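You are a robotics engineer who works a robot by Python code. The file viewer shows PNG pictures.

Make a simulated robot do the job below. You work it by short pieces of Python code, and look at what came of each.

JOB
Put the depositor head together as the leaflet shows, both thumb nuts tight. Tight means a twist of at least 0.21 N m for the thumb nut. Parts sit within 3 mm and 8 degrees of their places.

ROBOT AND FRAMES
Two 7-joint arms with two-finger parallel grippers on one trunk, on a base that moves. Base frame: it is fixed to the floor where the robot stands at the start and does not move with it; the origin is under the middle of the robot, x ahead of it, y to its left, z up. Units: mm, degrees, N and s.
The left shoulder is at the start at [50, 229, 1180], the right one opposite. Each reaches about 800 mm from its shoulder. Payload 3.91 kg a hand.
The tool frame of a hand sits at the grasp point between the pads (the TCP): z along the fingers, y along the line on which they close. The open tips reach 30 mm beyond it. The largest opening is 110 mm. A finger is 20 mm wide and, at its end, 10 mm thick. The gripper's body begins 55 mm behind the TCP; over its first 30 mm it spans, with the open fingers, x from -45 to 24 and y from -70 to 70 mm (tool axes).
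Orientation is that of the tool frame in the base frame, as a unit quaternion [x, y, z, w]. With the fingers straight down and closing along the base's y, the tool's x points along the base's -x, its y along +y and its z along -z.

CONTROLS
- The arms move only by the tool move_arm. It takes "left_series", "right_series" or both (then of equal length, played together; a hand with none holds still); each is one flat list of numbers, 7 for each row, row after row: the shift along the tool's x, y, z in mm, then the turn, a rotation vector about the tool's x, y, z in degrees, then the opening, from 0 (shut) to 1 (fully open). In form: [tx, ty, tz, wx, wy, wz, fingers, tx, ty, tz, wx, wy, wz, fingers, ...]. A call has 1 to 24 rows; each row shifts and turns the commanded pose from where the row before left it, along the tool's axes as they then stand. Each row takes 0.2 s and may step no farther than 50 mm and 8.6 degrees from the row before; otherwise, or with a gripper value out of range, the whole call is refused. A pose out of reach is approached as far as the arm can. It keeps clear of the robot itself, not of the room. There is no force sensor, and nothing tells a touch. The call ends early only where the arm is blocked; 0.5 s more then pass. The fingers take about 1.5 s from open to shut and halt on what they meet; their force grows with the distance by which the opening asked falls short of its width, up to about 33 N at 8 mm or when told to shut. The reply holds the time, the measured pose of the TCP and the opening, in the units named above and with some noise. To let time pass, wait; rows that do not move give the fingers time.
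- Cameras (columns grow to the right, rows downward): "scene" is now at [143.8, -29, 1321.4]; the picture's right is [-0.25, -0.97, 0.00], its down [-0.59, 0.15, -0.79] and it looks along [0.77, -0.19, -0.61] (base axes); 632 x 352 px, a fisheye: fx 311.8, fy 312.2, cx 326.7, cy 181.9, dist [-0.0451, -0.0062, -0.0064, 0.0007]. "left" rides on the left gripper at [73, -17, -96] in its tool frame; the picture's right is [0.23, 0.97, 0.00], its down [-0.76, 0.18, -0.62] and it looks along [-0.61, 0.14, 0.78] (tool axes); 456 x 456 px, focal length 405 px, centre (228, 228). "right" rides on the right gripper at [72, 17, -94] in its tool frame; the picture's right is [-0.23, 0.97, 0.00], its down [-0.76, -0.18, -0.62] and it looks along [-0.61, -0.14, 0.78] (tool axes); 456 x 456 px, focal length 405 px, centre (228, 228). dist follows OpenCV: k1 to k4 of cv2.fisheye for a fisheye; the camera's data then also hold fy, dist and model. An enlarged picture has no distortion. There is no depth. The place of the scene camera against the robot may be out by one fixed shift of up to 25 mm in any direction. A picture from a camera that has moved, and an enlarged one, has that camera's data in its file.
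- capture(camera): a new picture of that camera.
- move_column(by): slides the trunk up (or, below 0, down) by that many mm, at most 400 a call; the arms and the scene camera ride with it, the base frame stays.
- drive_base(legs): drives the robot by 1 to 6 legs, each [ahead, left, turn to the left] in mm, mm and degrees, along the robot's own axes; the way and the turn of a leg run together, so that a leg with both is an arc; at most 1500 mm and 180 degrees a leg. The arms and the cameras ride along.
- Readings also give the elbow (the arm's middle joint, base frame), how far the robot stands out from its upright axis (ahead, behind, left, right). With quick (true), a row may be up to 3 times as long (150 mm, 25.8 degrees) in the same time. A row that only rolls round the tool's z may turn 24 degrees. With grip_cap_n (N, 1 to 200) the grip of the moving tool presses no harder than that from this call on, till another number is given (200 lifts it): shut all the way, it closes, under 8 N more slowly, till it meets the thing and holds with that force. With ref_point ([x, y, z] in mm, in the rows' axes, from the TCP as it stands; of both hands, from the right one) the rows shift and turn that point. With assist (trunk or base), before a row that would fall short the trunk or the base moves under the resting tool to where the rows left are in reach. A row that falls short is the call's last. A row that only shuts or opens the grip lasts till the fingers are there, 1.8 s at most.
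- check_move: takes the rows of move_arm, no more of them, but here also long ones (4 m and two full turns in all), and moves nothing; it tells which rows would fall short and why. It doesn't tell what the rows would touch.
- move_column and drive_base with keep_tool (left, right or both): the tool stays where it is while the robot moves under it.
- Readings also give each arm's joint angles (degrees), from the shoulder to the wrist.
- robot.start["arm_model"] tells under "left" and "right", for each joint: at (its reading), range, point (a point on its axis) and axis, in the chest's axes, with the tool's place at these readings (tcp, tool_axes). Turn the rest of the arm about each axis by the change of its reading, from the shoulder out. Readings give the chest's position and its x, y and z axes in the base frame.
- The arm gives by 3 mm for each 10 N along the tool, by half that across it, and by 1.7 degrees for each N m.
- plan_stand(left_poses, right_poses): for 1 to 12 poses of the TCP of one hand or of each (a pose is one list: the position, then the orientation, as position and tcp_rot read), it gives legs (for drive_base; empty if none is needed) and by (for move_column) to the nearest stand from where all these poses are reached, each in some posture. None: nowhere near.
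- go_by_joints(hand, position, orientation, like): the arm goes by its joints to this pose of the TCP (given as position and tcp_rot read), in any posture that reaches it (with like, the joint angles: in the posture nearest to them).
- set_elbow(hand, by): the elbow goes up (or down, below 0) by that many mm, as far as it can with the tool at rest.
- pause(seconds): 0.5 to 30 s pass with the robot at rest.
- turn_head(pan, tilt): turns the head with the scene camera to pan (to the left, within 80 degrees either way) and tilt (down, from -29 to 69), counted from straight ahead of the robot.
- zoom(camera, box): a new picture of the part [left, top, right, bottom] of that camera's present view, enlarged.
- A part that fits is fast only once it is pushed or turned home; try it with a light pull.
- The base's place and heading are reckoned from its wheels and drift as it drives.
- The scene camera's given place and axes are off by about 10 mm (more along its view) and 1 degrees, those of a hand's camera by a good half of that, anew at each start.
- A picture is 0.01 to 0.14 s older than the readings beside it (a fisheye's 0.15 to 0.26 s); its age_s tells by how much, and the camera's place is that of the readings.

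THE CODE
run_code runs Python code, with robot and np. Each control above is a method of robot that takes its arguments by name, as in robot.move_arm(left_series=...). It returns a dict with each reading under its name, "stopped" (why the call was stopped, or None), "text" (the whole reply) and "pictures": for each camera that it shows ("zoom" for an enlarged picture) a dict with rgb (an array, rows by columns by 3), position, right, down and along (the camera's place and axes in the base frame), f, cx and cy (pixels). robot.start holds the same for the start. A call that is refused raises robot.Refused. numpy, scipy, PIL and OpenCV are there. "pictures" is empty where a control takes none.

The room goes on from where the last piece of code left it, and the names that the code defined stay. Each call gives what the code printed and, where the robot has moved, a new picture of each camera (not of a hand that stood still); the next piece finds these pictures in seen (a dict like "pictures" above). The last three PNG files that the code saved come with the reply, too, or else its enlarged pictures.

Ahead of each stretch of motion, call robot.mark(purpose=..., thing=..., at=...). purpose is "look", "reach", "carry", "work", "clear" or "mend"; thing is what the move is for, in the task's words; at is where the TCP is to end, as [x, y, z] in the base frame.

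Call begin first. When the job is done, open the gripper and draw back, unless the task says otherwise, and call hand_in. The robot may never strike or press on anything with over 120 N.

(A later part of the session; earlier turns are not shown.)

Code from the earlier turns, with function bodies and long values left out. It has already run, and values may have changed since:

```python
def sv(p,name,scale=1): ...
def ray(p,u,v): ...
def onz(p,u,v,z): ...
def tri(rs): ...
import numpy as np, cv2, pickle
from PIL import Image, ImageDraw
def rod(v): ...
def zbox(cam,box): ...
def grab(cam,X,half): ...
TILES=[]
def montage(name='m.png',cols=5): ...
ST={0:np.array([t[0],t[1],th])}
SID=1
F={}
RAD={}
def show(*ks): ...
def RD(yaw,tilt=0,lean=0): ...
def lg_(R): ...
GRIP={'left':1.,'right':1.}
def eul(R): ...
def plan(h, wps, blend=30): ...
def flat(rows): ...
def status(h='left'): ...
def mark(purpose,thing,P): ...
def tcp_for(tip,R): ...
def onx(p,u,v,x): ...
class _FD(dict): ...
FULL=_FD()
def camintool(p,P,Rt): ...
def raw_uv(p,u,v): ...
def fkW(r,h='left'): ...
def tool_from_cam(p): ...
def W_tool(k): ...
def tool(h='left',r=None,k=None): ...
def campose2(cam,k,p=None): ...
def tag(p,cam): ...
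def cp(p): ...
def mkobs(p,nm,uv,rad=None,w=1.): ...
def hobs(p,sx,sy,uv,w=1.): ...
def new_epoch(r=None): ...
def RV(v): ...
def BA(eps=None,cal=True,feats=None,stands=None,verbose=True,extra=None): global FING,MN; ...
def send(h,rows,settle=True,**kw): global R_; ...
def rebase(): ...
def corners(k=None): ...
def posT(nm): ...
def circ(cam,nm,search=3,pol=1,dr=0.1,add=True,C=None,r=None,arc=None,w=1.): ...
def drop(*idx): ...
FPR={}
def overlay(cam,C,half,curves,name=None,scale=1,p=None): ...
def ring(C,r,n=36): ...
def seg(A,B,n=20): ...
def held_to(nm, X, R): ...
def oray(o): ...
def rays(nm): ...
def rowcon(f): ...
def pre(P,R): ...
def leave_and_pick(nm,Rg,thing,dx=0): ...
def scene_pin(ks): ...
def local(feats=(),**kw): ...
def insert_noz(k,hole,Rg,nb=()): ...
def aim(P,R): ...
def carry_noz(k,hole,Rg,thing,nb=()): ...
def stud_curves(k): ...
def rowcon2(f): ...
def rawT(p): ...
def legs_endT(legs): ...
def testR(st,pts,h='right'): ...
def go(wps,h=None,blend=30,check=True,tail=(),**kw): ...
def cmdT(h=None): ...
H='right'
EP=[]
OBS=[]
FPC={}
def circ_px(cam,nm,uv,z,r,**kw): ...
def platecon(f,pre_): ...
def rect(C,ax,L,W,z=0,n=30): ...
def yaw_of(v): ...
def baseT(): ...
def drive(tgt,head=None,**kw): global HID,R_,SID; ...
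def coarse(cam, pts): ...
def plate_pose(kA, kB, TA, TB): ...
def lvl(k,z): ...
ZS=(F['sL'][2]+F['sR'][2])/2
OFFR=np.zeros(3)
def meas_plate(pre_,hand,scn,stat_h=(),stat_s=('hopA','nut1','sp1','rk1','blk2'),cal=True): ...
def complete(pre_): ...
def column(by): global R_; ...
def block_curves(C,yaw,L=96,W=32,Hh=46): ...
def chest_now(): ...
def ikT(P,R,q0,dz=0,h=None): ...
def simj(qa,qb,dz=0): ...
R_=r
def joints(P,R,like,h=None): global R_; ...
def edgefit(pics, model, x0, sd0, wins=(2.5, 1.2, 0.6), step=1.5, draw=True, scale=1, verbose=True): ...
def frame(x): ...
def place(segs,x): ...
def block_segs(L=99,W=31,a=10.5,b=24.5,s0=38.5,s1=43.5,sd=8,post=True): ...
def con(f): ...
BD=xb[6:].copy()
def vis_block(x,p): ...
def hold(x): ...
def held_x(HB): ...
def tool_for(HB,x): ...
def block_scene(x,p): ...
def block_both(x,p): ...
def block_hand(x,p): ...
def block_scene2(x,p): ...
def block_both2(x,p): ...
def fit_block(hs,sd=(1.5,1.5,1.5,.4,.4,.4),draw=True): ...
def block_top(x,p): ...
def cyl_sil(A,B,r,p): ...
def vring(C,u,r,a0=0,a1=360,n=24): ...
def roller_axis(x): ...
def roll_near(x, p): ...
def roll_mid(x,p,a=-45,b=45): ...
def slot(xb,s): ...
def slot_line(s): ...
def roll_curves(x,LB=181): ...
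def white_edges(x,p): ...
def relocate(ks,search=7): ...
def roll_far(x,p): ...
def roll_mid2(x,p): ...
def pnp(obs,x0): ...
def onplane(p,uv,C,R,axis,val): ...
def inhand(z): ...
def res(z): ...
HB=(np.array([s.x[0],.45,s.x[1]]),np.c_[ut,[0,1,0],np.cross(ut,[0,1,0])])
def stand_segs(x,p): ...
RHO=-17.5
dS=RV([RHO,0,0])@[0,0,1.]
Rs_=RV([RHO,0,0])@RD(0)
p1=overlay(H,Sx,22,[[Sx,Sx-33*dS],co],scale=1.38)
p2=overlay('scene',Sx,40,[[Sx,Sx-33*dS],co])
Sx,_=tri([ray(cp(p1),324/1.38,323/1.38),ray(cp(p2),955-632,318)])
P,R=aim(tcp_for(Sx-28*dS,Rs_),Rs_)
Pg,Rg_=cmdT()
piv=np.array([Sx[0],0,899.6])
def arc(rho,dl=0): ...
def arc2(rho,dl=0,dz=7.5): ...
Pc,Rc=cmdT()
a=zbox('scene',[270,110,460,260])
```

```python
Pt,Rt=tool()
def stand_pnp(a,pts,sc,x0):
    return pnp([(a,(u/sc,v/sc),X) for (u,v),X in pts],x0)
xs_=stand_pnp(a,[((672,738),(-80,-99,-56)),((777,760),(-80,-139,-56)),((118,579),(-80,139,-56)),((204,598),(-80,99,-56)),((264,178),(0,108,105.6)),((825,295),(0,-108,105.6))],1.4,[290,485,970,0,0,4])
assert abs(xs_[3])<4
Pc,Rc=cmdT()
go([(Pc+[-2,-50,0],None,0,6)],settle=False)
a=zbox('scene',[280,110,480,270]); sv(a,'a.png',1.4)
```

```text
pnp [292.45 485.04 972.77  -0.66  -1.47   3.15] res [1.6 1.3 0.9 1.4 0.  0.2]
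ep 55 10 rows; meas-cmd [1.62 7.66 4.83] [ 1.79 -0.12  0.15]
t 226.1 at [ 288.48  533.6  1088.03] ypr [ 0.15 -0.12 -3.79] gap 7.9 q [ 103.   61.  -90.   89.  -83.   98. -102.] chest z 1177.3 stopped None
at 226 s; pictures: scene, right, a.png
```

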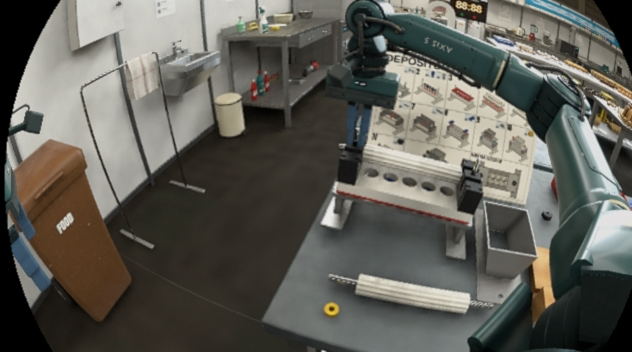

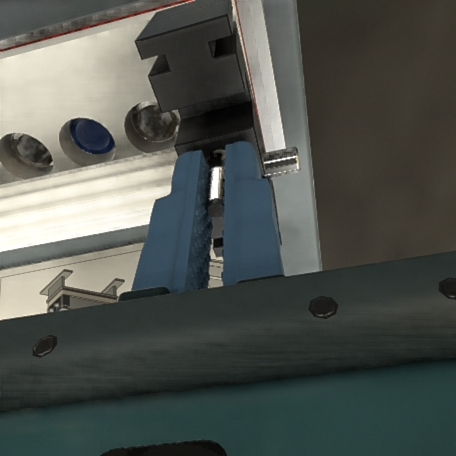

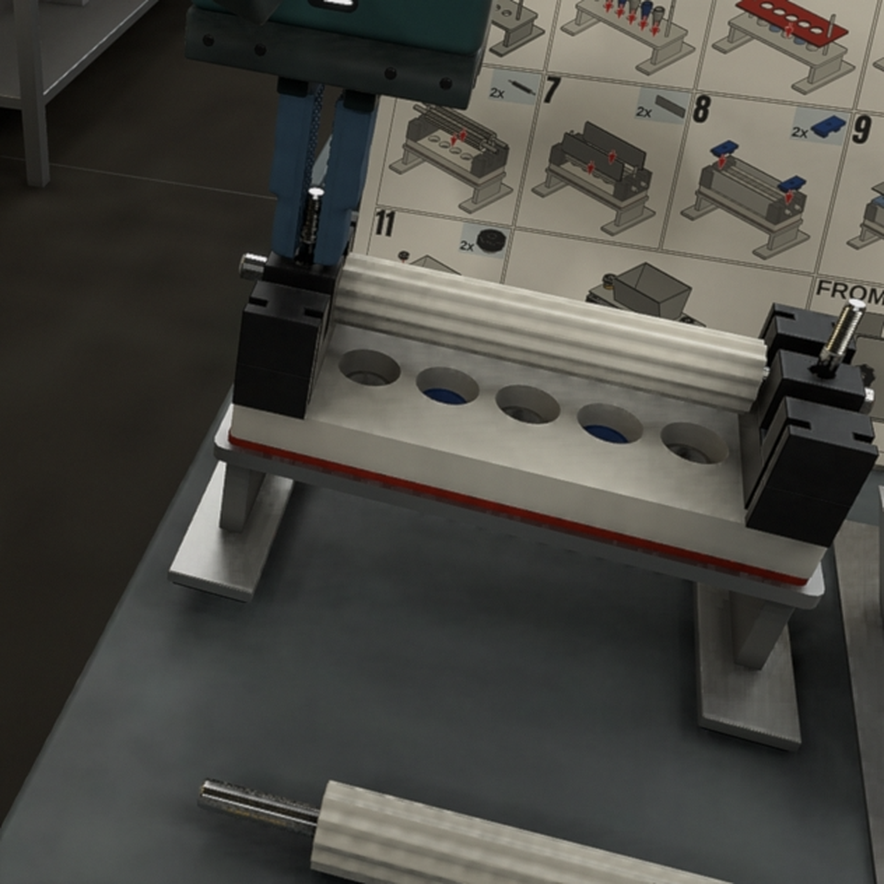

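```python
go([([287.2,534.5,1088],RV([3.2,0,0])@RD(.1),0,4),([287.4,540.5,1081],RV([1.5,0,0])@RD(.1),0,4),([287.5,544.6,1071],RD(.1),0,3)],blend=0)
d=tool()[0]-cmdT()[0]; assert abs(d[1])<3 and d[2]>-1.5
send(H,[[0]*6+[30/110]]); status(H)
a=zbox('scene',[280,110,480,270]); sv(a,'a.png',1.6)
```

```text
ep 56 10 rows; meas-cmd [ 1.57  2.71 -0.09] [0.19 0.37 0.34]
t 228.8 at [ 289.07  547.31 1070.91] ypr [ 0.44  0.37 -0.19] gap 7.8 q [ 102.   57.  -91.   85.  -84.   99. -102.] chest z 1176.1 stopped None
t 230.2 at [ 288.35  544.52 1070.59] ypr [ 0.15 -0.05 -0.22] gap 29.4 q [ 102.   57.  -91.   85.  -84.   99. -102.] chest z 1176.6 stopped None
at 230 s; pictures: scene, right, a.png
```

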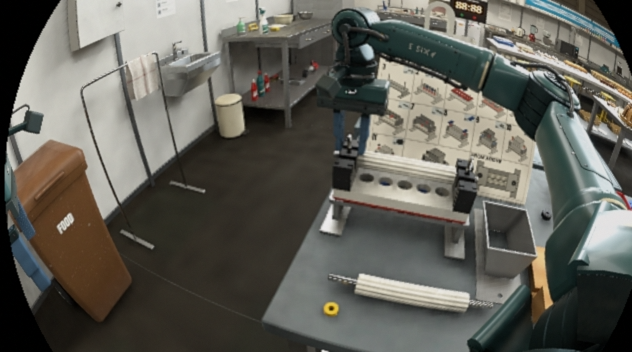

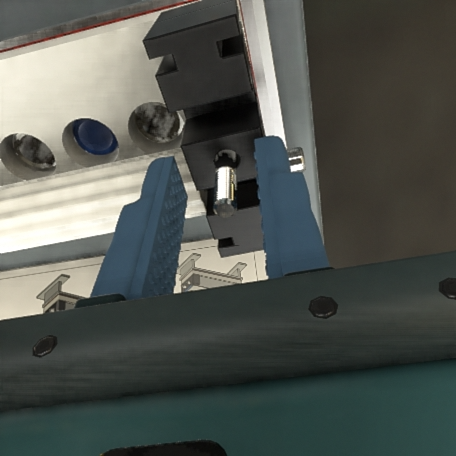

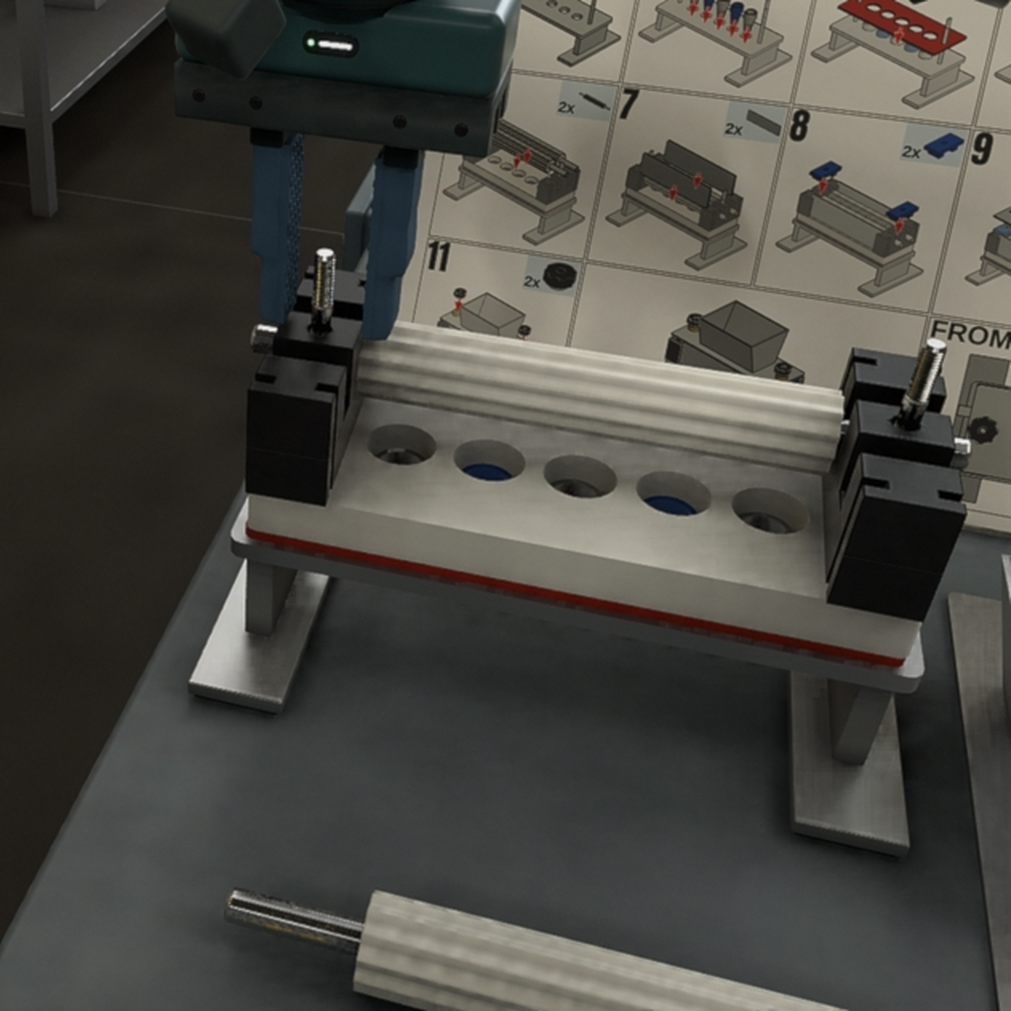

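```python
for o in OBS:
    if o['nm'] and (o['nm'] in('sL','sR') or o['nm'][0] in 'Wrh' and o['nm'][:2] not in('rk','ho')): o['k']=-1
S_=tri([ray(cp(a),325/1.6,254/1.6),ray(cp(FULL[H]),225,210)]); print(S_)
sLn=np.r_[S_[0][:2],ZS]; sRn=onz(cp(a),936/1.6,344/1.6,ZS); print(sRn,np.linalg.norm(sLn-sRn))
POS={'A':108,'1':72,'2':36,'3':0,'4':-36,'5':-72,'B':-108}
F['sL'],F['sR']=sLn,sRn
for k in POS: F['W'+k]=np.r_[((sLn+sRn)/2+(sLn-sRn)/216*POS[k])[:2],987.6]
for k in ['sL','sR']+['W'+k for k in POS]: FPC[k]=F[k].copy(); FPR[k]=[5,5,.25]
circ(H,'sL',pol=0,dr=.06,search=2)
for k in '123': circ(H,'W'+k,pol=0,dr=.03,search=3)
for k in '1235': circ('scene','W'+k,pol=0,dr=.03,search=3)
for k in('sL','sR'): circ('scene',k,pol=0,dr=.08,search=2)
scene_pin(['hopA','sp1','nut2','rk1']); montage(cols=5)
```

```text
(array([ 287.78,  547.12, 1069.42]), [0.3, 0.3])
[ 290.26  331.24 1069.92] 215.88640699708137
right sL [ 287.45  547.44 1069.92] d [-0.33  0.33] r 2.96
right W1 [288.31 510.85 987.6 ] d [ 0.12 -0.28] r 14.11
right W2 [289.05 474.99 987.6 ] d [ 0.44 -0.17] r 14.46
right W3 [289.49 438.87 987.6 ] d [ 0.47 -0.31] r 14.51
scene W1 [289.96 511.06 987.6 ] d [ 1.77 -0.08] r 14.37
scene W2 [290.4  474.97 987.6 ] d [ 1.8  -0.19] r 14.36
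scene W3 [290.79 438.91 987.6 ] d [ 1.77 -0.27] r 14.37
scene W5 [291.58 366.76 987.6 ] d [ 1.73 -0.46] r 14.40
scene sL [ 288.31  547.02 1069.92] d [ 0.53 -0.1 ] r 3.16
scene sR [ 290.68  331.11 1069.92] d [ 0.42 -0.13] r 3.06
scene nut2 rejected [ 0.1 -1.1  0. ]
scene rk1 rejected [ 0.8 -0.2  0. ]
at 230 s; pictures: m.png
```

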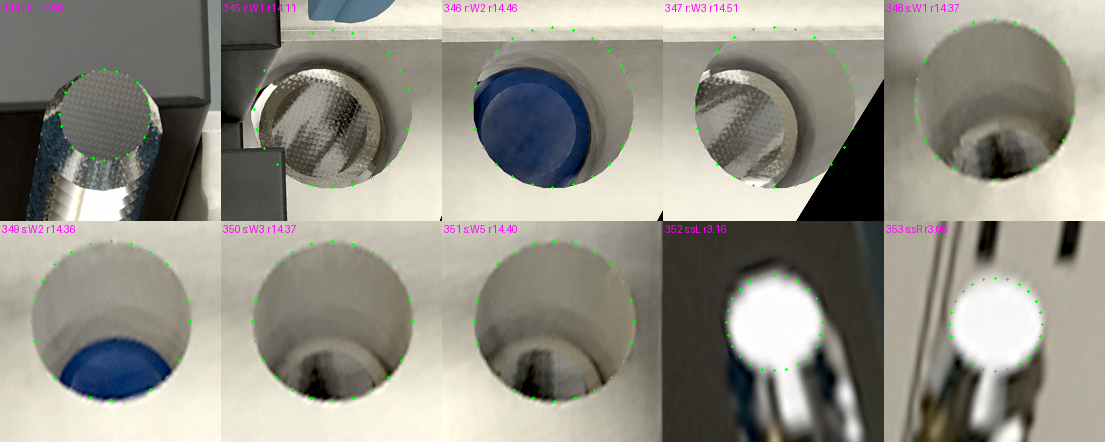

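```python
drop(345)
def con(f):
    out=platecon(f,'W')+platecon(f,'@h')
    if 'sL' in f and 'sR' in f: out+=[(np.linalg.norm(f['sL']-f['sR'])-215.95)/.08,(f['sL'][2]-f['sR'][2])/.05]
    return out
k0=[i for i,E in enumerate(EP) if E['sid']==SID]
BA(eps=k0,cal=False,feats=['sL','sR']+['W'+k for k in POS],stands=[SID],extra=con); show('sL','sR','W1','W3','W5')
YA=yaw_of(F['sL']-F['sR'])-90; print('YA',YA)
def block_any(x,p):
    if p['cam']=='scene':
        L,W=BD[:2]; S=[s for s in block_segs(*BD,post=False) if max(s[0][0],s[1][0])<-8 or min(s[0][0],s[1][0])>36]
        S+=[((-L/2,t*W/2,0),(-L/2,t*W/2,-48)) for t in(-1,1)]+[((-L/2,-W/2,-48),(-L/2,W/2,-48))]
        return place(S,x)
    return place([s for s in block_segs(*BD) if max(s[0][0],s[1][0])<12],x)
xL=edgefit([grab('scene',lvl('sL',1020),62),grab(H,lvl('sL',1036)-[18,0,0],42)],block_any,[*lvl('sL',1036.2),YA,0,0],[1,1,.3,2,.05,.05],wins=(2,1,.5))
xR=edgefit([grab('scene',lvl('sR',1020),62)],block_any,[*lvl('sR',1036.2),YA,0,0],[.7,1,.1,2,.05,.05],wins=(2,1,.5)); montage('a.png')
print(xL[:3]-F['sL'],xR[:3]-F['sR'])
lib7=r'''
def box_sd(X,x,half):
    C,R=frame(x); q=np.abs((X-C)@R)-np.array(half,float)
    return np.linalg.norm(np.maximum(q,0),axis=1)+np.minimum(q.max(1),0)
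def grid_box(lo,hi,st=5):
    ax=[np.linspace(a,b,max(2,int(np.ceil((b-a)/st))+1)) for a,b in zip(lo,hi)]
    G=np.stack(np.meshgrid(*ax,indexing='ij'),-1).reshape(-1,3)
    return G[(np.isclose(G,lo)|np.isclose(G,hi)).any(1)]
def hand_pts(gap):
    g=gap/2; P=[grid_box([-24,-70,-125],[24,70,-55],8),grid_box([-48,-28,-115],[-24,28,-55],8),grid_box([62,0,-132],[100,36,-86],8),grid_box([-42,-42,-230],[42,42,-125],14)]
    for s in(-1,1):
        P+=[grid_box([-10,g,5],[10,g+10,30],4)*[1,s,1],grid_box([-10,g,-55],[10,g+15,5],5)*[1,s,1]]
    return np.concatenate(P)
def roller_pts():
    a=np.linspace(0,2*np.pi,16,endpoint=False); P=[]
    for s in np.linspace(-90.5,90.5,46): P.append(np.c_[np.full(16,s),16.5*np.cos(a),16.5*np.sin(a)])
    for s in np.r_[np.linspace(-137,-92,16),np.linspace(92,137,16)]: P.append(np.c_[np.full(16,s),6*np.cos(a),6*np.sin(a)])
    return np.concatenate(P)
def clearance(wps,held=None,blend=30,skip=(),gap=None,tail_skip=0):
    path=plan(H,wps,blend); P0,R0=cmdT(); path=[(P0,R0,GRIP[H])]+path; out={}
    Hp=None if held is None else HB[0]+held@HB[1].T
    n=len(path)-1-tail_skip
    for i in range(n):
        a,b=path[i],path[i+1]
        for f in np.linspace(0,1,max(2,int(np.linalg.norm(b[0]-a[0])/4)+2))[1:]:
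            P=a[0]+(b[0]-a[0])*f; R=a[1]@rod(lg_(a[1].T@b[1])*f)
            for who,pts in(('hand',hand_pts(gap if gap is not None else 110*min(1,max(a[2],b[2])))),('held',Hp)):
                if pts is None: continue
                X=P+pts@R.T
                for nm,(x,half) in OBST.items():
                    if nm in skip: continue
                    d=box_sd(X,x,half).min()
                    if d<out.get((who,nm),(25,))[0]: out[(who,nm)]=(round(float(d),1),round(float(i+f),1))
    print('clearance (mm,row of %d):'%(len(path)-1),sorted(out.items(),key=lambda t:t[1])[:8]); return out
'''
open('lib7.py','w').write(lib7); exec(lib7)
def set_obst():
    global OBST
    Ca=(F['sL']+F['sR'])/2
    OBST=dict(table=([300,0,880,0,0,0],[305,600,20]),
      stack=([Ca[0],Ca[1],972,YA,0,0],[52,131,16]),feet=([Ca[0],Ca[1],928,YA,0,0],[80,139,28]),
      blockL=([xL[0],xL[1],1012.2,xL[3],0,0],[49.6,15.8,24]),blockR=([xR[0],xR[1],1012.2,xR[3],0,0],[49.6,15.8,24]),
      studL=([*lvl('sL',1050),0,0,0],[4,4,20]),studR=([*lvl('sR',1050),0,0,0],[4,4,20]),
      roller1=([*slot_line(17.5)[0][:2],1016.4,YA,0,0],[15.5,91,15.5]),
      hopper=([251,226.6,940,-.8,0,0],[66,52,40]),leaflet=([462,350,1040,0,15,0],[3,235,150]),
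      rack=([185,10,923,-1.3,0,0],[95,150,23]),plates=([228,5,930,-1.3,0,0],[32,100,25]),tray=([495,-150,922,0,0,0],[65,175,22]))
set_obst()
```

```text
rms 0.05 worst [(57, 's', 'sL', 0.15), (57, 's', 'W1', 0.08), (57, 's', 'W2', 0.06), (57, 's', 'sR', 0.05)]
tool [ 289.34  544.99 1070.33] [ 0.16 -0.05 -0.28] sd [0.42 0.43 0.4  0.07 0.08 0.08] dl [ 0.66 -0.32 -0.27  0.04 -0.08  0.06] stand [-488.89  130.83   11.91]
sL [ 288.34  547.91 1069.8 ] [0.36 0.23 0.16]
sR [ 290.45  331.99 1069.81] [0.46 0.23 0.16]
W1 [289.48 511.75 987.68] [0.36 0.21 0.13]
W3 [290.29 439.74 987.68] [0.3  0.21 0.12]
W5 [291.1  367.74 987.68] [0.35 0.21 0.14]
YA 0.5603271620590107
edgefit [ 287.93  548.4  1036.36    1.89    0.03   -0.  ] sd [0.07 0.08 0.06 0.12 0.04 0.05] n [(223, 248), (120, 160)] med 0.12
edgefit [ 290.52  332.6  1036.22   -0.1     0.04    0.  ] sd [0.15 0.08 0.09 0.1  0.04 0.05] n [(244, 249)] med 0.08
[ -0.4    0.49 -33.45] [  0.07   0.62 -33.58]
at 230 s; pictures: a.png
```

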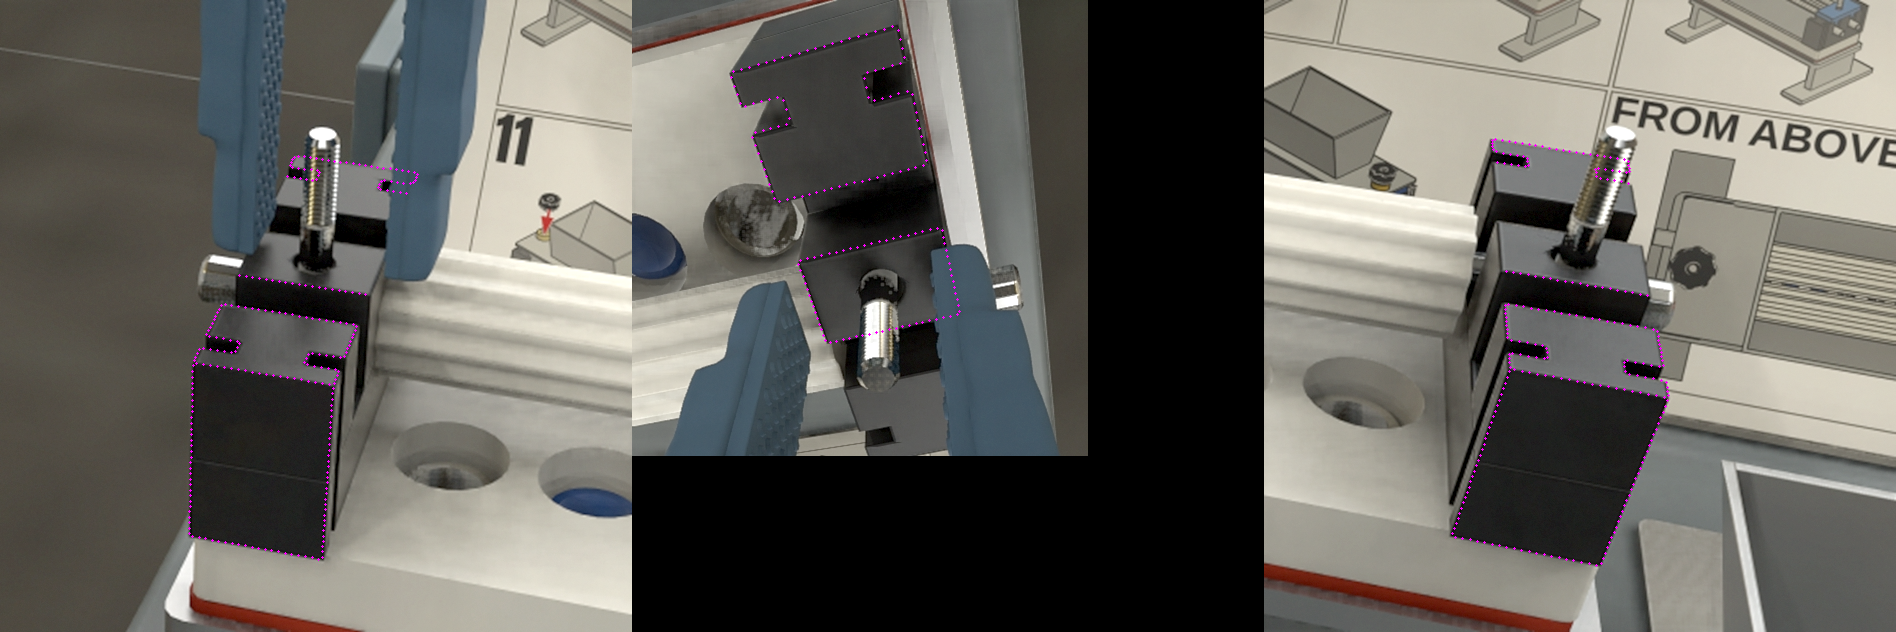

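```python
import inspect
import types
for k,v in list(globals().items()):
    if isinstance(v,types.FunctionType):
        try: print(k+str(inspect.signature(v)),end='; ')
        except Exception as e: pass
print(); print(OBST); print(sorted(F)); print(BD, ZS, YA, xL, xR, SID, ST[SID])
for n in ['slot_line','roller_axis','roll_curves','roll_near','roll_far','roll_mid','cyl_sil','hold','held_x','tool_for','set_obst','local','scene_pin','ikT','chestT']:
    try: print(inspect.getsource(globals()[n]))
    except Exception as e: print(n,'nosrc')
status(H)
```

```text
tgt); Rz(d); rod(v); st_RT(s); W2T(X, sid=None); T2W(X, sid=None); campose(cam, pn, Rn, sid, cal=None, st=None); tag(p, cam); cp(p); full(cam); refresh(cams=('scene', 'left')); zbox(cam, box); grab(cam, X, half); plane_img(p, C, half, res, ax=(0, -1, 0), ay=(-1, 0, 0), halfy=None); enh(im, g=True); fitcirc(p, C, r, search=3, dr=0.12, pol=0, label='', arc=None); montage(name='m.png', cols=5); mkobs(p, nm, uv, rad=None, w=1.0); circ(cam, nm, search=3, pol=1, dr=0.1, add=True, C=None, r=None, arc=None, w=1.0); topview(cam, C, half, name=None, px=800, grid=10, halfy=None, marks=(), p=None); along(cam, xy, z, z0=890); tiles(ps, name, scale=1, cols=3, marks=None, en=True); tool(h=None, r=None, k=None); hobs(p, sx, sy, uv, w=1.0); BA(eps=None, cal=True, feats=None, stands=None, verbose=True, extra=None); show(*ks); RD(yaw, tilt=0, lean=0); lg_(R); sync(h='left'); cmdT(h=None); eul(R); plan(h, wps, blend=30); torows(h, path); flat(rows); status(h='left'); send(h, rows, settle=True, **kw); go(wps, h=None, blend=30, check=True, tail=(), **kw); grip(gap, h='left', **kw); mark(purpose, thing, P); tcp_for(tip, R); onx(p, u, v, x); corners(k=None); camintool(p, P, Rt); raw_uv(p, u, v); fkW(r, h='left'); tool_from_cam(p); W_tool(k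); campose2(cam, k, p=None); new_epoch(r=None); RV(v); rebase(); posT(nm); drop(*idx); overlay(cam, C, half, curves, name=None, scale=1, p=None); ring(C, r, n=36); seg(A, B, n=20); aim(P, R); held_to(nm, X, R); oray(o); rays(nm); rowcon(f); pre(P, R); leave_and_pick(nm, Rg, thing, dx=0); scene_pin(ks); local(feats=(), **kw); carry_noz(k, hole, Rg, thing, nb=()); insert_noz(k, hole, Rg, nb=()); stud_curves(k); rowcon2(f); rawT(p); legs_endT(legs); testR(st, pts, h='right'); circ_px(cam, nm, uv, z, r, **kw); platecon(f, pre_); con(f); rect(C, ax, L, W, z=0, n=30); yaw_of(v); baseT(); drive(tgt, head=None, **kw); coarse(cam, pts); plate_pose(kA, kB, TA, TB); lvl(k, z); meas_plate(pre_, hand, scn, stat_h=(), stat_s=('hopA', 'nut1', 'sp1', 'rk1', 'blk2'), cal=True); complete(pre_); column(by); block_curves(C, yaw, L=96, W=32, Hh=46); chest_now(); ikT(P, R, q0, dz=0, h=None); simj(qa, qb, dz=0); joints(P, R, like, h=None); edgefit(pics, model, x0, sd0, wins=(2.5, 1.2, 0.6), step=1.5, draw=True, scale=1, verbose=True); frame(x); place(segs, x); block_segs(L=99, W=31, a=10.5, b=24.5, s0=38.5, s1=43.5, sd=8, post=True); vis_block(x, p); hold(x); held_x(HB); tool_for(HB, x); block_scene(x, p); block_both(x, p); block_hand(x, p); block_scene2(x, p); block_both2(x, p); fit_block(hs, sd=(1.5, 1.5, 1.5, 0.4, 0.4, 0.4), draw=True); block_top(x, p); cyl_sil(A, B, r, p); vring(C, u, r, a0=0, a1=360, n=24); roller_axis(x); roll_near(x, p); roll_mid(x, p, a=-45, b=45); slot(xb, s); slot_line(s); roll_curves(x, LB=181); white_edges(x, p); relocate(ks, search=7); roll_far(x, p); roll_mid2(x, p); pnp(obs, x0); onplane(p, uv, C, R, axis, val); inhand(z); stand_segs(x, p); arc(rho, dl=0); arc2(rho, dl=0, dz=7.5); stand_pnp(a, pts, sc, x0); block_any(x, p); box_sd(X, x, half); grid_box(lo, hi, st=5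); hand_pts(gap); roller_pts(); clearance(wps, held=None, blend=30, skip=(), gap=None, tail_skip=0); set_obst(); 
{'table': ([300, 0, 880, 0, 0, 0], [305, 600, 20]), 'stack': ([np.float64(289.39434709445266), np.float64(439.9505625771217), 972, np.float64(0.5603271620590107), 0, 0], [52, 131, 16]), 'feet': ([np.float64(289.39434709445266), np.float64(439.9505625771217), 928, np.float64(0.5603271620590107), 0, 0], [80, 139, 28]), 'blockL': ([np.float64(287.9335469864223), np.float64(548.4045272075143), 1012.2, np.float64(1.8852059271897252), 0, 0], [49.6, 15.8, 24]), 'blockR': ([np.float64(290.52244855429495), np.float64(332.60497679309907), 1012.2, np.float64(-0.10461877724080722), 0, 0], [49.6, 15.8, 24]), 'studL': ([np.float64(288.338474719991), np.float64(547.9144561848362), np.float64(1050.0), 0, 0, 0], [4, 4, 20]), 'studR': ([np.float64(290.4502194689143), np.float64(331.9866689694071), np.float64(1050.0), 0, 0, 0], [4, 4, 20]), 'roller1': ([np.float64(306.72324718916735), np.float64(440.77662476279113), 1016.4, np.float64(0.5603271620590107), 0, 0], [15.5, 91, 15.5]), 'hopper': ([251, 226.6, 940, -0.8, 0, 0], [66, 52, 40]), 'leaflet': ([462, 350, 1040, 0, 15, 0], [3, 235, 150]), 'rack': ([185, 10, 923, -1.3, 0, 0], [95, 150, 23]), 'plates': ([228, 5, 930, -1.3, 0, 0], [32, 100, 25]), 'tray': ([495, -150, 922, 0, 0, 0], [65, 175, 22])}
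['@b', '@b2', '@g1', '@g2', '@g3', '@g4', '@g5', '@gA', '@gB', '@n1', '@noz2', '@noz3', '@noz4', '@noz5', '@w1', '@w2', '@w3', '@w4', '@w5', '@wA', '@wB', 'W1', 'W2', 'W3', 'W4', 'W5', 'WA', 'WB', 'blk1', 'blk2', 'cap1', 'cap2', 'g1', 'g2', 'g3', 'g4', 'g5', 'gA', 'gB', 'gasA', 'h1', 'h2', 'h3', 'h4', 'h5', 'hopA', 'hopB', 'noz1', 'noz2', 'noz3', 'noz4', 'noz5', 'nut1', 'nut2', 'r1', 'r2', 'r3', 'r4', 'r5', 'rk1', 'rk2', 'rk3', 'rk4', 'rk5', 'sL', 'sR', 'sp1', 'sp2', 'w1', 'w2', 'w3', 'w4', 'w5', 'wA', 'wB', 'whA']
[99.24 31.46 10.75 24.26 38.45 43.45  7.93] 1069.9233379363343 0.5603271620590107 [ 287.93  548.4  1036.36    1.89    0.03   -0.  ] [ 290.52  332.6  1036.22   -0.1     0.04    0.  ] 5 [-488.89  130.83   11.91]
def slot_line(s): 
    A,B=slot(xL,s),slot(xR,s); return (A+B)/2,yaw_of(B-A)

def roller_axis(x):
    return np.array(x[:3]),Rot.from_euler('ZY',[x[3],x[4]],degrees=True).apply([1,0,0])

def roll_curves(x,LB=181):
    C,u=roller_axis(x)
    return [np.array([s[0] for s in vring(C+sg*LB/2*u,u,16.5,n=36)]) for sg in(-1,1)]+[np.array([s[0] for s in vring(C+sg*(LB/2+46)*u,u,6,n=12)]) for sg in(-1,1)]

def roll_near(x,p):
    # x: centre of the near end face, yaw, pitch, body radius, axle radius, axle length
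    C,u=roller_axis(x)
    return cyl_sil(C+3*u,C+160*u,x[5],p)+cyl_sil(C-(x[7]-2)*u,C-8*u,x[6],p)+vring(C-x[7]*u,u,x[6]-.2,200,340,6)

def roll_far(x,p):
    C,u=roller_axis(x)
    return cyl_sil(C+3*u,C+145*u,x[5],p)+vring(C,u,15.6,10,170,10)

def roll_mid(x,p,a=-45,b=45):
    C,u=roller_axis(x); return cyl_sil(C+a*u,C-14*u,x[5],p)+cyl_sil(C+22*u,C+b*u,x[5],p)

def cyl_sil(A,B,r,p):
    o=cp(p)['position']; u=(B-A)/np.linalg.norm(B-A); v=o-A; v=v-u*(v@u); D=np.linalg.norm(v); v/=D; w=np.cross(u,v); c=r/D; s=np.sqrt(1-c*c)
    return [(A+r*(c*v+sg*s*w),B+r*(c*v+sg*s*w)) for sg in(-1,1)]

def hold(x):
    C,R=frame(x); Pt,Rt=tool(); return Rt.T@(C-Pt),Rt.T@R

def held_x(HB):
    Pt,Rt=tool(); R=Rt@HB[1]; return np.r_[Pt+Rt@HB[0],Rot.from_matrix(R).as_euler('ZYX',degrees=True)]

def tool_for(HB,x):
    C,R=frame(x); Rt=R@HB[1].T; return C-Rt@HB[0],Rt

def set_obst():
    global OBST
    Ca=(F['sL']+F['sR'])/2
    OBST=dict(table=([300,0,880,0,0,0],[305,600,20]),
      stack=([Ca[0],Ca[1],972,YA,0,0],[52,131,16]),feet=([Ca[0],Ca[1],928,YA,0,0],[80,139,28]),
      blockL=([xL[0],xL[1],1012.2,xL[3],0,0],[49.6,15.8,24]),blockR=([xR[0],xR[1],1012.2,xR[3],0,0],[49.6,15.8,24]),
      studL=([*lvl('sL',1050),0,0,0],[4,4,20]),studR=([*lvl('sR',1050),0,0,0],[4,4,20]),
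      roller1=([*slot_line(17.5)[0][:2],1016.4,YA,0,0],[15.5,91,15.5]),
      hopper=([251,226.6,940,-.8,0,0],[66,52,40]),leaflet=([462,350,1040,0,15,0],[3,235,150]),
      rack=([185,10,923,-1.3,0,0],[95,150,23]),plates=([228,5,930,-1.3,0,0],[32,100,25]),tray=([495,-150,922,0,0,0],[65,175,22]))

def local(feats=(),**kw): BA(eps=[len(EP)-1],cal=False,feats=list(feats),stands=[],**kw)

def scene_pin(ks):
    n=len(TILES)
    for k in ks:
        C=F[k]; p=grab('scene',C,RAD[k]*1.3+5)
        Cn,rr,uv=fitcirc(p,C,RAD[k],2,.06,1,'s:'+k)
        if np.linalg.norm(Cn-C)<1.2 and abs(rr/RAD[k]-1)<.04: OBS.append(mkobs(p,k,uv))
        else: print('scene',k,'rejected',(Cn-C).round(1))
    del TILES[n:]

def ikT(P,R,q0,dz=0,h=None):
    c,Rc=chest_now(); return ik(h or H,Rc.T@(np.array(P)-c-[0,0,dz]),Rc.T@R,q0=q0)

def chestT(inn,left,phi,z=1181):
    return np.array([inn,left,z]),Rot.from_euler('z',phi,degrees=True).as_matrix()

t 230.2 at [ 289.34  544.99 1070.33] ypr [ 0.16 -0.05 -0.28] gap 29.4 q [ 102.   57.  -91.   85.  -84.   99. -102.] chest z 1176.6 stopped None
at 230 s; pictures: none, as the robot has not moved
```

```python
FULL.clear()
a=FULL['scene']['rgb']; Image.fromarray(a).resize((1264,704),Image.LANCZOS).save('s.png')
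Image.fromarray(FULL['right']['rgb']).resize((684,684),Image.LANCZOS).save('h.png')
```

```text
at 230 s; pictures: s.png, h.png
```

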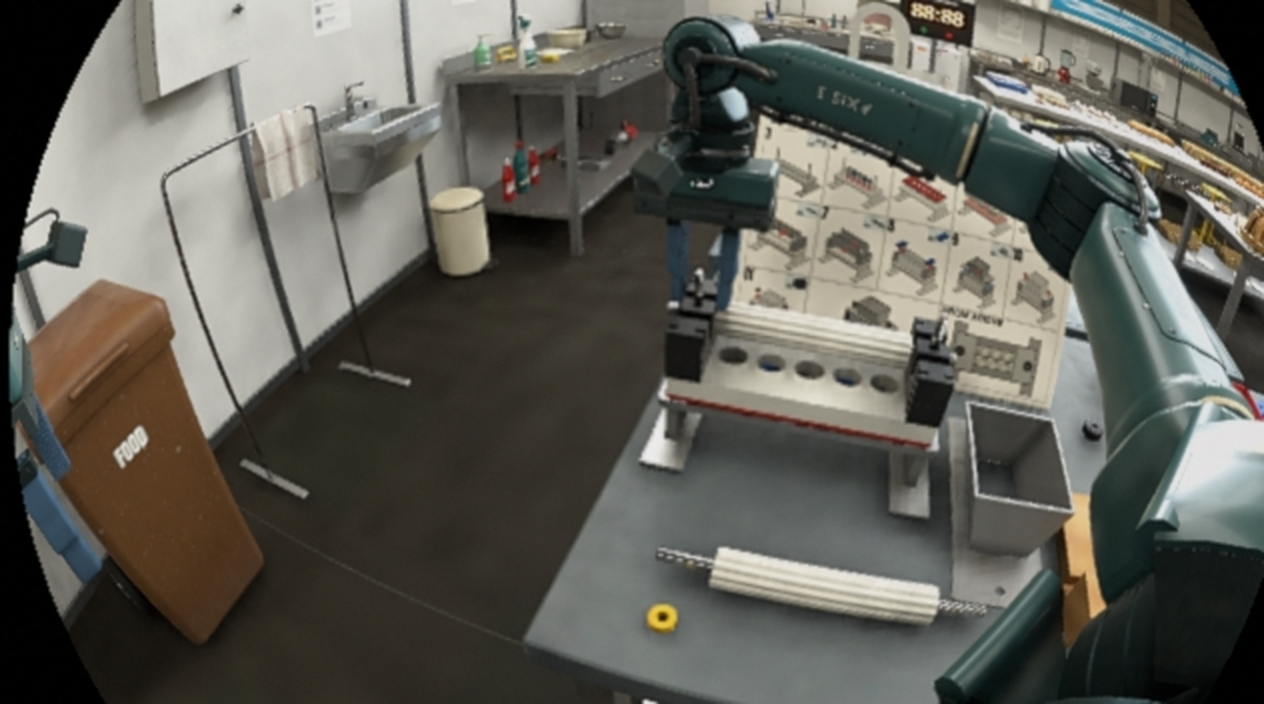

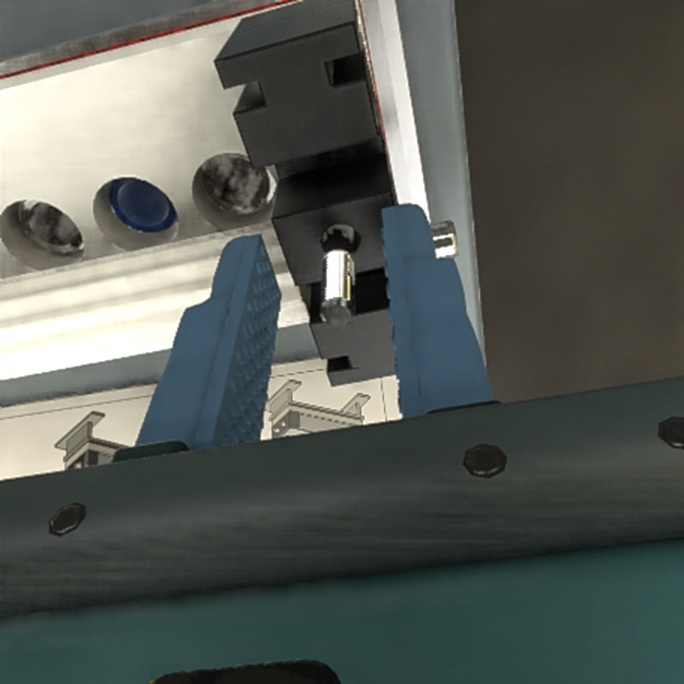

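```python
for k in range(len(EP)-14,len(EP)):
    P,R=tool(k=k); print(k,EP[k]['sid'],P.round(1),eul(R).round(1),EP[k]['gap'],np.round(EP[k]['r']['right_joint angles']))
p=grab('scene',[108,389,916],150)
def m_r(x,p):
    C,u=roller_axis([x[0],x[1],916.3,x[2],0])
    return cyl_sil(C-86*u,C+86*u,x[3],p)+cyl_sil(C+96*u,C+133*u,6,p)+cyl_sil(C-96*u,C-133*u,6,p)+vring(C+90.5*u,u,16,30,150,8)+vring(C-90.5*u,u,16,30,150,8)
TILES.clear()
x=edgefit([p],m_r,[108,389,90,16.2],[8,8,4,.3],wins=(5,3,1.5,1),scale=1.5)
montage('m.png'); print(p['rgb'].shape)
```

```text
44 4 [ 134.6  386.2 1145.9] [-79.3  10.2 -46.9] 31.8 [ 114.   42.  -95.  126. -114.  107.   32.]
45 4 [107.8 392.8 976.6] [-90.   29.7  -0.3] 31.8 [  90.   61.  -97.  126. -109.   58.   30.]
46 4 [107.1 392.2 942.7] [-89.8  30.6   0. ] 31.8 [  85.   61.  -99.  125. -115.   54.   32.]
47 4 [107.1 392.3 942.8] [-89.8  30.6   0. ] 53.9 [  85.   61.  -99.  125. -115.   54.   32.]
48 4 [ 195.3  399.6 1118.6] [-39.9   5.    0.2] 40.0 [106.  46. -90.  88. -75.  99. -45.]
49 5 [ 189.4  619.3 1119. ] [-40.1   5.1   0.2] 40.0 [106.  46. -90.  88. -75.  99. -45.]
50 5 [ 290.7  672.4 1044. ] [ 0.1 -0.  17.4] 34.2 [  97.   18.  -99.   34.  -87.  108. -115.]
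51 5 [ 292.2  658.  1001.6] [ 0.  -0.1 17.5] 7.8 [  94.   22. -100.   42.  -88.  104. -111.]
52 5 [ 292.7  649.2 1019.8] [ 0.3  0.1 12.3] 7.9 [  96.   29.  -97.   53.  -87.  102. -107.]
53 5 [ 292.4  609.8 1081.4] [-0.1  0.2 -2.2] 7.8 [ 102.   46.  -91.   74.  -84.   97. -102.]
54 5 [ 289.4  584.4 1088. ] [ 0.3  0.  -3.9] 7.8 [ 102.   52.  -90.   80.  -84.   97. -102.]
55 5 [ 288.9  533.9 1087.9] [ 0.1 -0.1 -3.8] 7.9 [ 103.   61.  -90.   89.  -83.   98. -102.]
56 5 [ 289.5  547.7 1070.8] [ 0.4  0.4 -0.2] 7.8 [ 102.   57.  -91.   85.  -84.   99. -102.]
57 5 [ 289.3  545.  1070.3] [ 0.2 -0.  -0.3] 29.4 [ 102.   57.  -91.   85.  -84.   99. -102.]
edgefit [107.43 389.35  90.64  16.47] sd [0.03 0.08 0.03 0.02] n [(301, 356)] med 0.13
(632, 632, 3)
at 230 s; pictures: m.png
```

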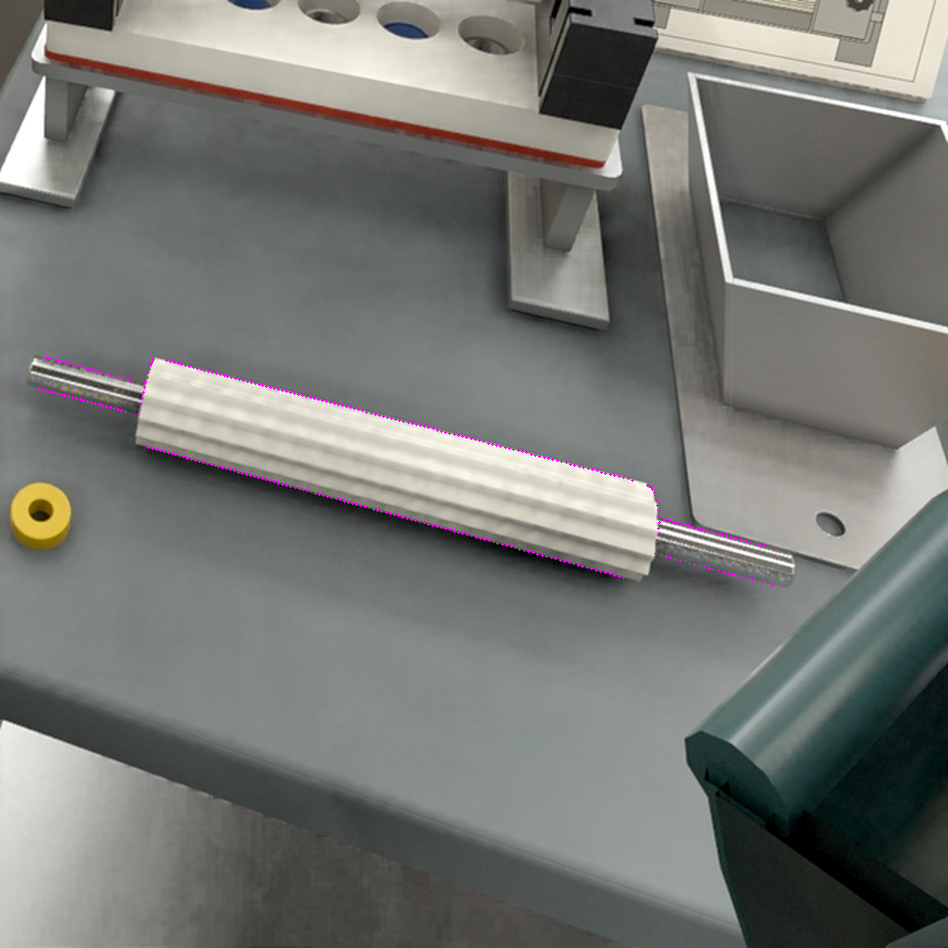

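```python
XR2=x.copy()
set_obst()
P0,R0=cmdT()
wps=[(P0+[0,0,62],R0,None,30),([140,526,1105],RD(-89.4),56)]
clearance(wps,blend=20)
mark('clear','left stud',[140,526,1105])
go(wps,blend=20)
mark('reach','white roller',[145,389,1105])
drive((-303,250,50))
sv(FULL['scene'],'s.png',2)
```

```text
clearance (mm,row of 15): [(('hand', 'blockL'), (8.1, 0.2)), (('hand', 'studL'), (8.1, 0.2)), (('hand', 'roller1'), (12.4, 0.2))]
ep 58 15 rows; meas-cmd [ 1.07 -1.37  0.82] [-0.1  -0.2  -0.05]
t 234.1 at [ 141.07  524.63 1105.82] ypr [-89.45  -0.1   -0.2 ] gap 55.9 q [113.  60. -94. 115. -73. 100.  16.] chest z 1174.8 stopped None
from [-306.9  383.5   50.5] leg [-100.2  -88.4   -0.5]
stopped None []
base [-299.9  249.2   49.7]
t 236.3 at [ 144.67  382.37 1104.83] ypr [-90.04  -0.12  -0.11] gap 55.9 q [113.  60. -94. 115. -73. 100.  16.] chest z 1174.8 stopped None
at 236 s; pictures: scene, right, left, s.png
```

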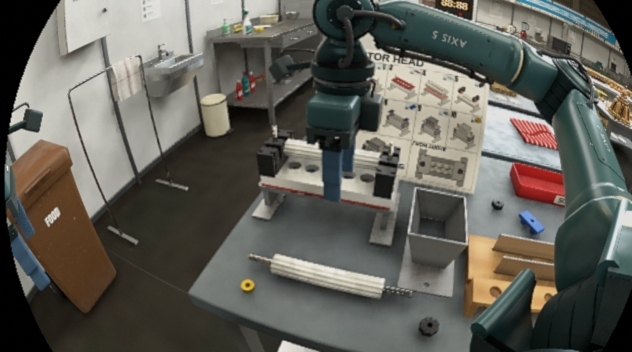

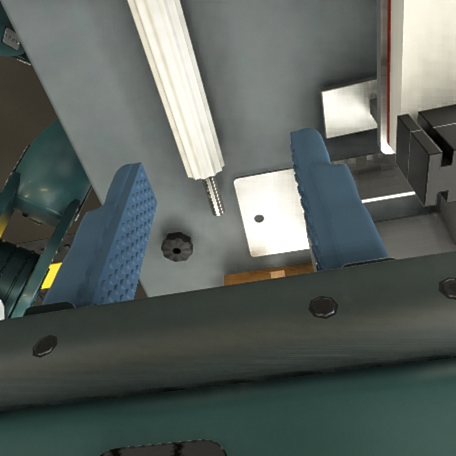

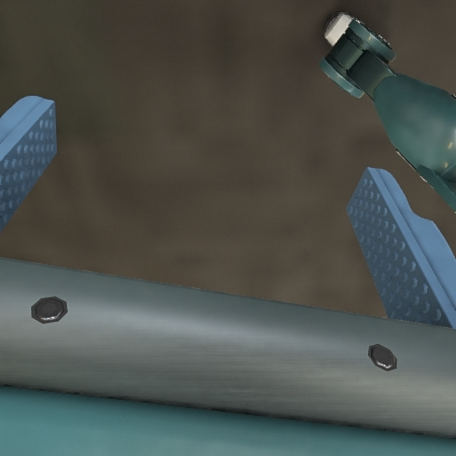

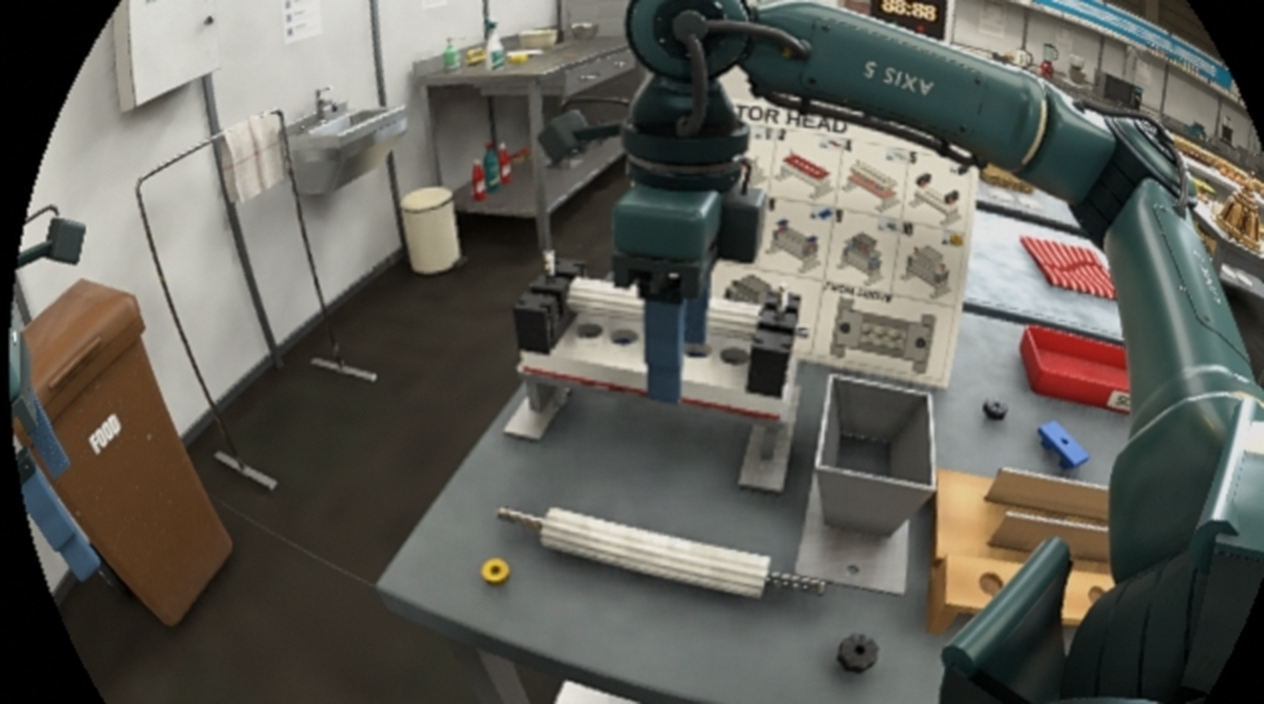

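```python
print({k:RAD[k] for k in ['hopA','nut1','sp1','rk1','W1','W2','W5','nut2','cap1','sL']})
relocate(['hopA','nut1','sp1','rk1','W1','W2','W5','nut2'])
TILES.clear()
for k in ['hopA','nut1']: circ(H,k,search=3,dr=.06,pol=1 if RAD[k]<6 else 0)
BA(eps=[len(EP)-1],cal=False,feats=[],stands=[SID])
for k in ['hopA','nut1','sp1','rk1','W1','W2','W5','nut2','cap1']: circ('scene',k,search=2,dr=.06,pol=1 if RAD[k]<6 else 0,add=False)
montage('m.png',6); print(baseT())
```

```text
{'hopA': 4.76, 'nut1': 4.25, 'sp1': 4.5, 'rk1': 11.45, 'W1': 14.35, 'W2': 14.43, 'W5': 14.35, 'nut2': 4.25, 'cap1': 4.72, 'sL': 3.0}
scene hopA [143.07 225.96 903.05] d [ 0.29 -2.18] r 4.75
scene nut1 [ 58.79 214.73 916.97] d [ 0.27 -2.46] r 4.30
scene sp1 [ 54.28 504.14 908.62] d [-0.14 -2.23] r 4.52
scene rk1 [116.8  116.76 946.02] d [ 0.47 -2.24] r 11.44
scene W1 [289.64 510.51 987.68] d [ 0.16 -1.24] r 14.35
scene W2 [290.15 474.46 987.68] d [ 0.26 -1.29] r 14.34
scene W5 [291.45 366.34 987.68] d [ 0.35 -1.4 ] r 14.34
scene nut2 [394.7   68.11 916.53] d [ 0.56 -1.68] r 3.99
rms 0.18 worst [(59, 's', 'sp1', 0.3), (59, 's', 'nut2', 0.26), (59, 's', 'W5', 0.25), (59, 's', 'W2', 0.13)]
tool [ 145.14  384.86 1104.77] [-90.21  -0.09  -0.14] sd [0.56 0.56 0.55 0.08 0.08 0.08] dl [-0.46  0.59  0.27 -0.03 -0.05  0.05] stand [-489.07  134.96   11.76]
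scene nut2 rejected [-0.5 -0.2  0. ]
rms 0.13 worst [(59, 's', 'sp1', 0.25), (59, 's', 'W5', 0.16), (59, 's', 'hopA', 0.11), (59, 's', 'W2', 0.1)]
tool [ 145.24  384.88 1104.77] [-90.23  -0.09  -0.14] sd [0.56 0.56 0.55 0.08 0.08 0.08] dl [-0.46  0.59  0.27 -0.03 -0.05  0.05] stand [-489.07  135.21   11.74]
right hopA [143.33 228.7  903.05] d [0.56 0.56] r 4.88
right nut1 [ 58.92 217.84 916.97] d [0.39 0.65] r 4.30
rms 0.12 worst [(59, 's', 'sp1', 0.25), (59, 's', 'W5', 0.16), (59, 's', 'hopA', 0.11), (59, 's', 'W2', 0.11)]
tool [ 144.75  384.2  1104.62] [-90.21  -0.09  -0.12] sd [0.48 0.5  0.42 0.08 0.07 0.08] dl [-0.65  0.46  0.12 -0.02 -0.03  0.06] stand [-489.36  134.6    11.75]
scene hopA [142.68 228.05 903.05] d [-0.1  -0.09] r 4.75
scene nut1 [ 58.5  217.14 916.97] d [-0.03 -0.05] r 4.27
scene sp1 [ 54.65 506.27 908.62] d [ 0.23 -0.1 ] r 4.49
scene rk1 [116.25 119.02 946.02] d [-0.08  0.02] r 11.43
scene W1 [289.52 511.87 987.68] d [0.04 0.12] r 14.33
scene W2 [289.95 475.86 987.68] d [0.06 0.12] r 14.30
scene W5 [291.02 367.91 987.68] d [-0.08  0.17] r 14.31
scene nut2 [393.41  69.61 916.53] d [-0.74 -0.17] r 3.98
scene cap1 [343.96 -11.73 920.58] d [-0.68 -0.08] r 4.63
(np.float64(-299.9861324936976), np.float64(252.422421748242), np.float64(49.54750119251741))
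at 236 s; pictures: m.png
```

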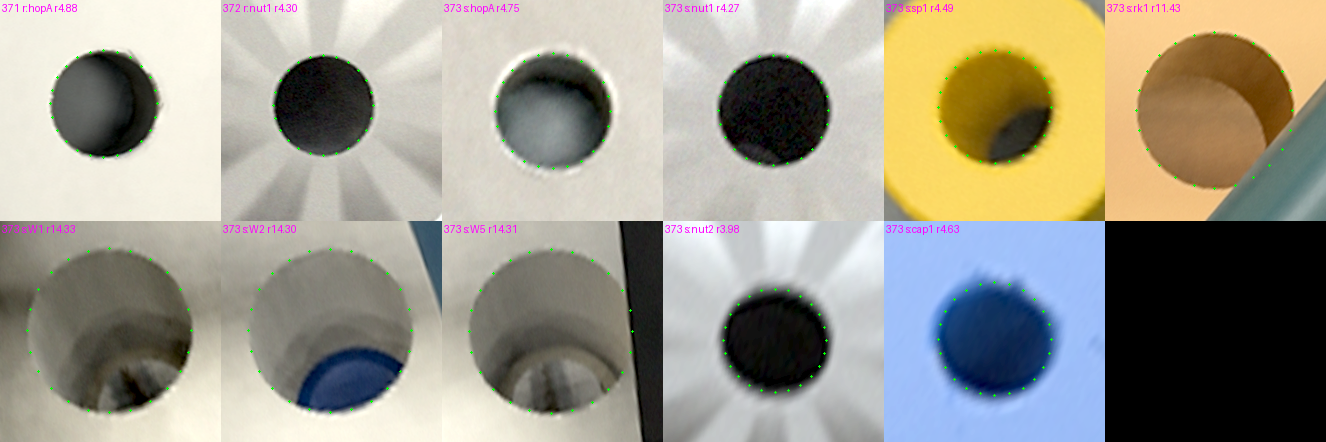

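```python
rebase()
ps=grab('scene',[108,389,916],150); ph=grab(H,[107,345,916],95)
def m_r2(x,p):
    C,u=roller_axis([x[0],x[1],916.3,x[2],0])
    if p['cam']=='scene': return m_r(x,p)
    return cyl_sil(C-86*u,C+20*u,x[3],p)+cyl_sil(C-102*u,C-133*u,6,p)+vring(C-90.5*u,u,16,30,150,8)
TILES.clear()
XR2=edgefit([ps,ph],m_r2,XR2,[2,2,1,.3],wins=(2,1.2,.8),scale=1)
montage('m.png')
print(slot_line(-17.5),slot_line(17.5),OFFR)
Cs,ys=slot_line(-17.5)
for rl in (46,-46):
    R=RV([0,0,YA])@RV([0,-rl,0])@RD(-90); print(rl,R[:,2].round(2),eul(R))
```

```text
edgefit [107.74 389.81  90.73  16.49] sd [0.03 0.08 0.03 0.02] n [(320, 356), (146, 196)] med 0.20
(array([ 271.73,  440.23, 1036.29]), np.float64(-89.3132407669809)) (array([ 306.72,  440.78, 1036.29]), np.float64(-89.31209769870085)) [0. 0. 0.]
46 [ 0.72  0.01 -0.69] [-89.44   0.   -46.  ]
-46 [-0.72 -0.01 -0.69] [-89.44   0.    46.  ]
at 236 s; pictures: m.png
```

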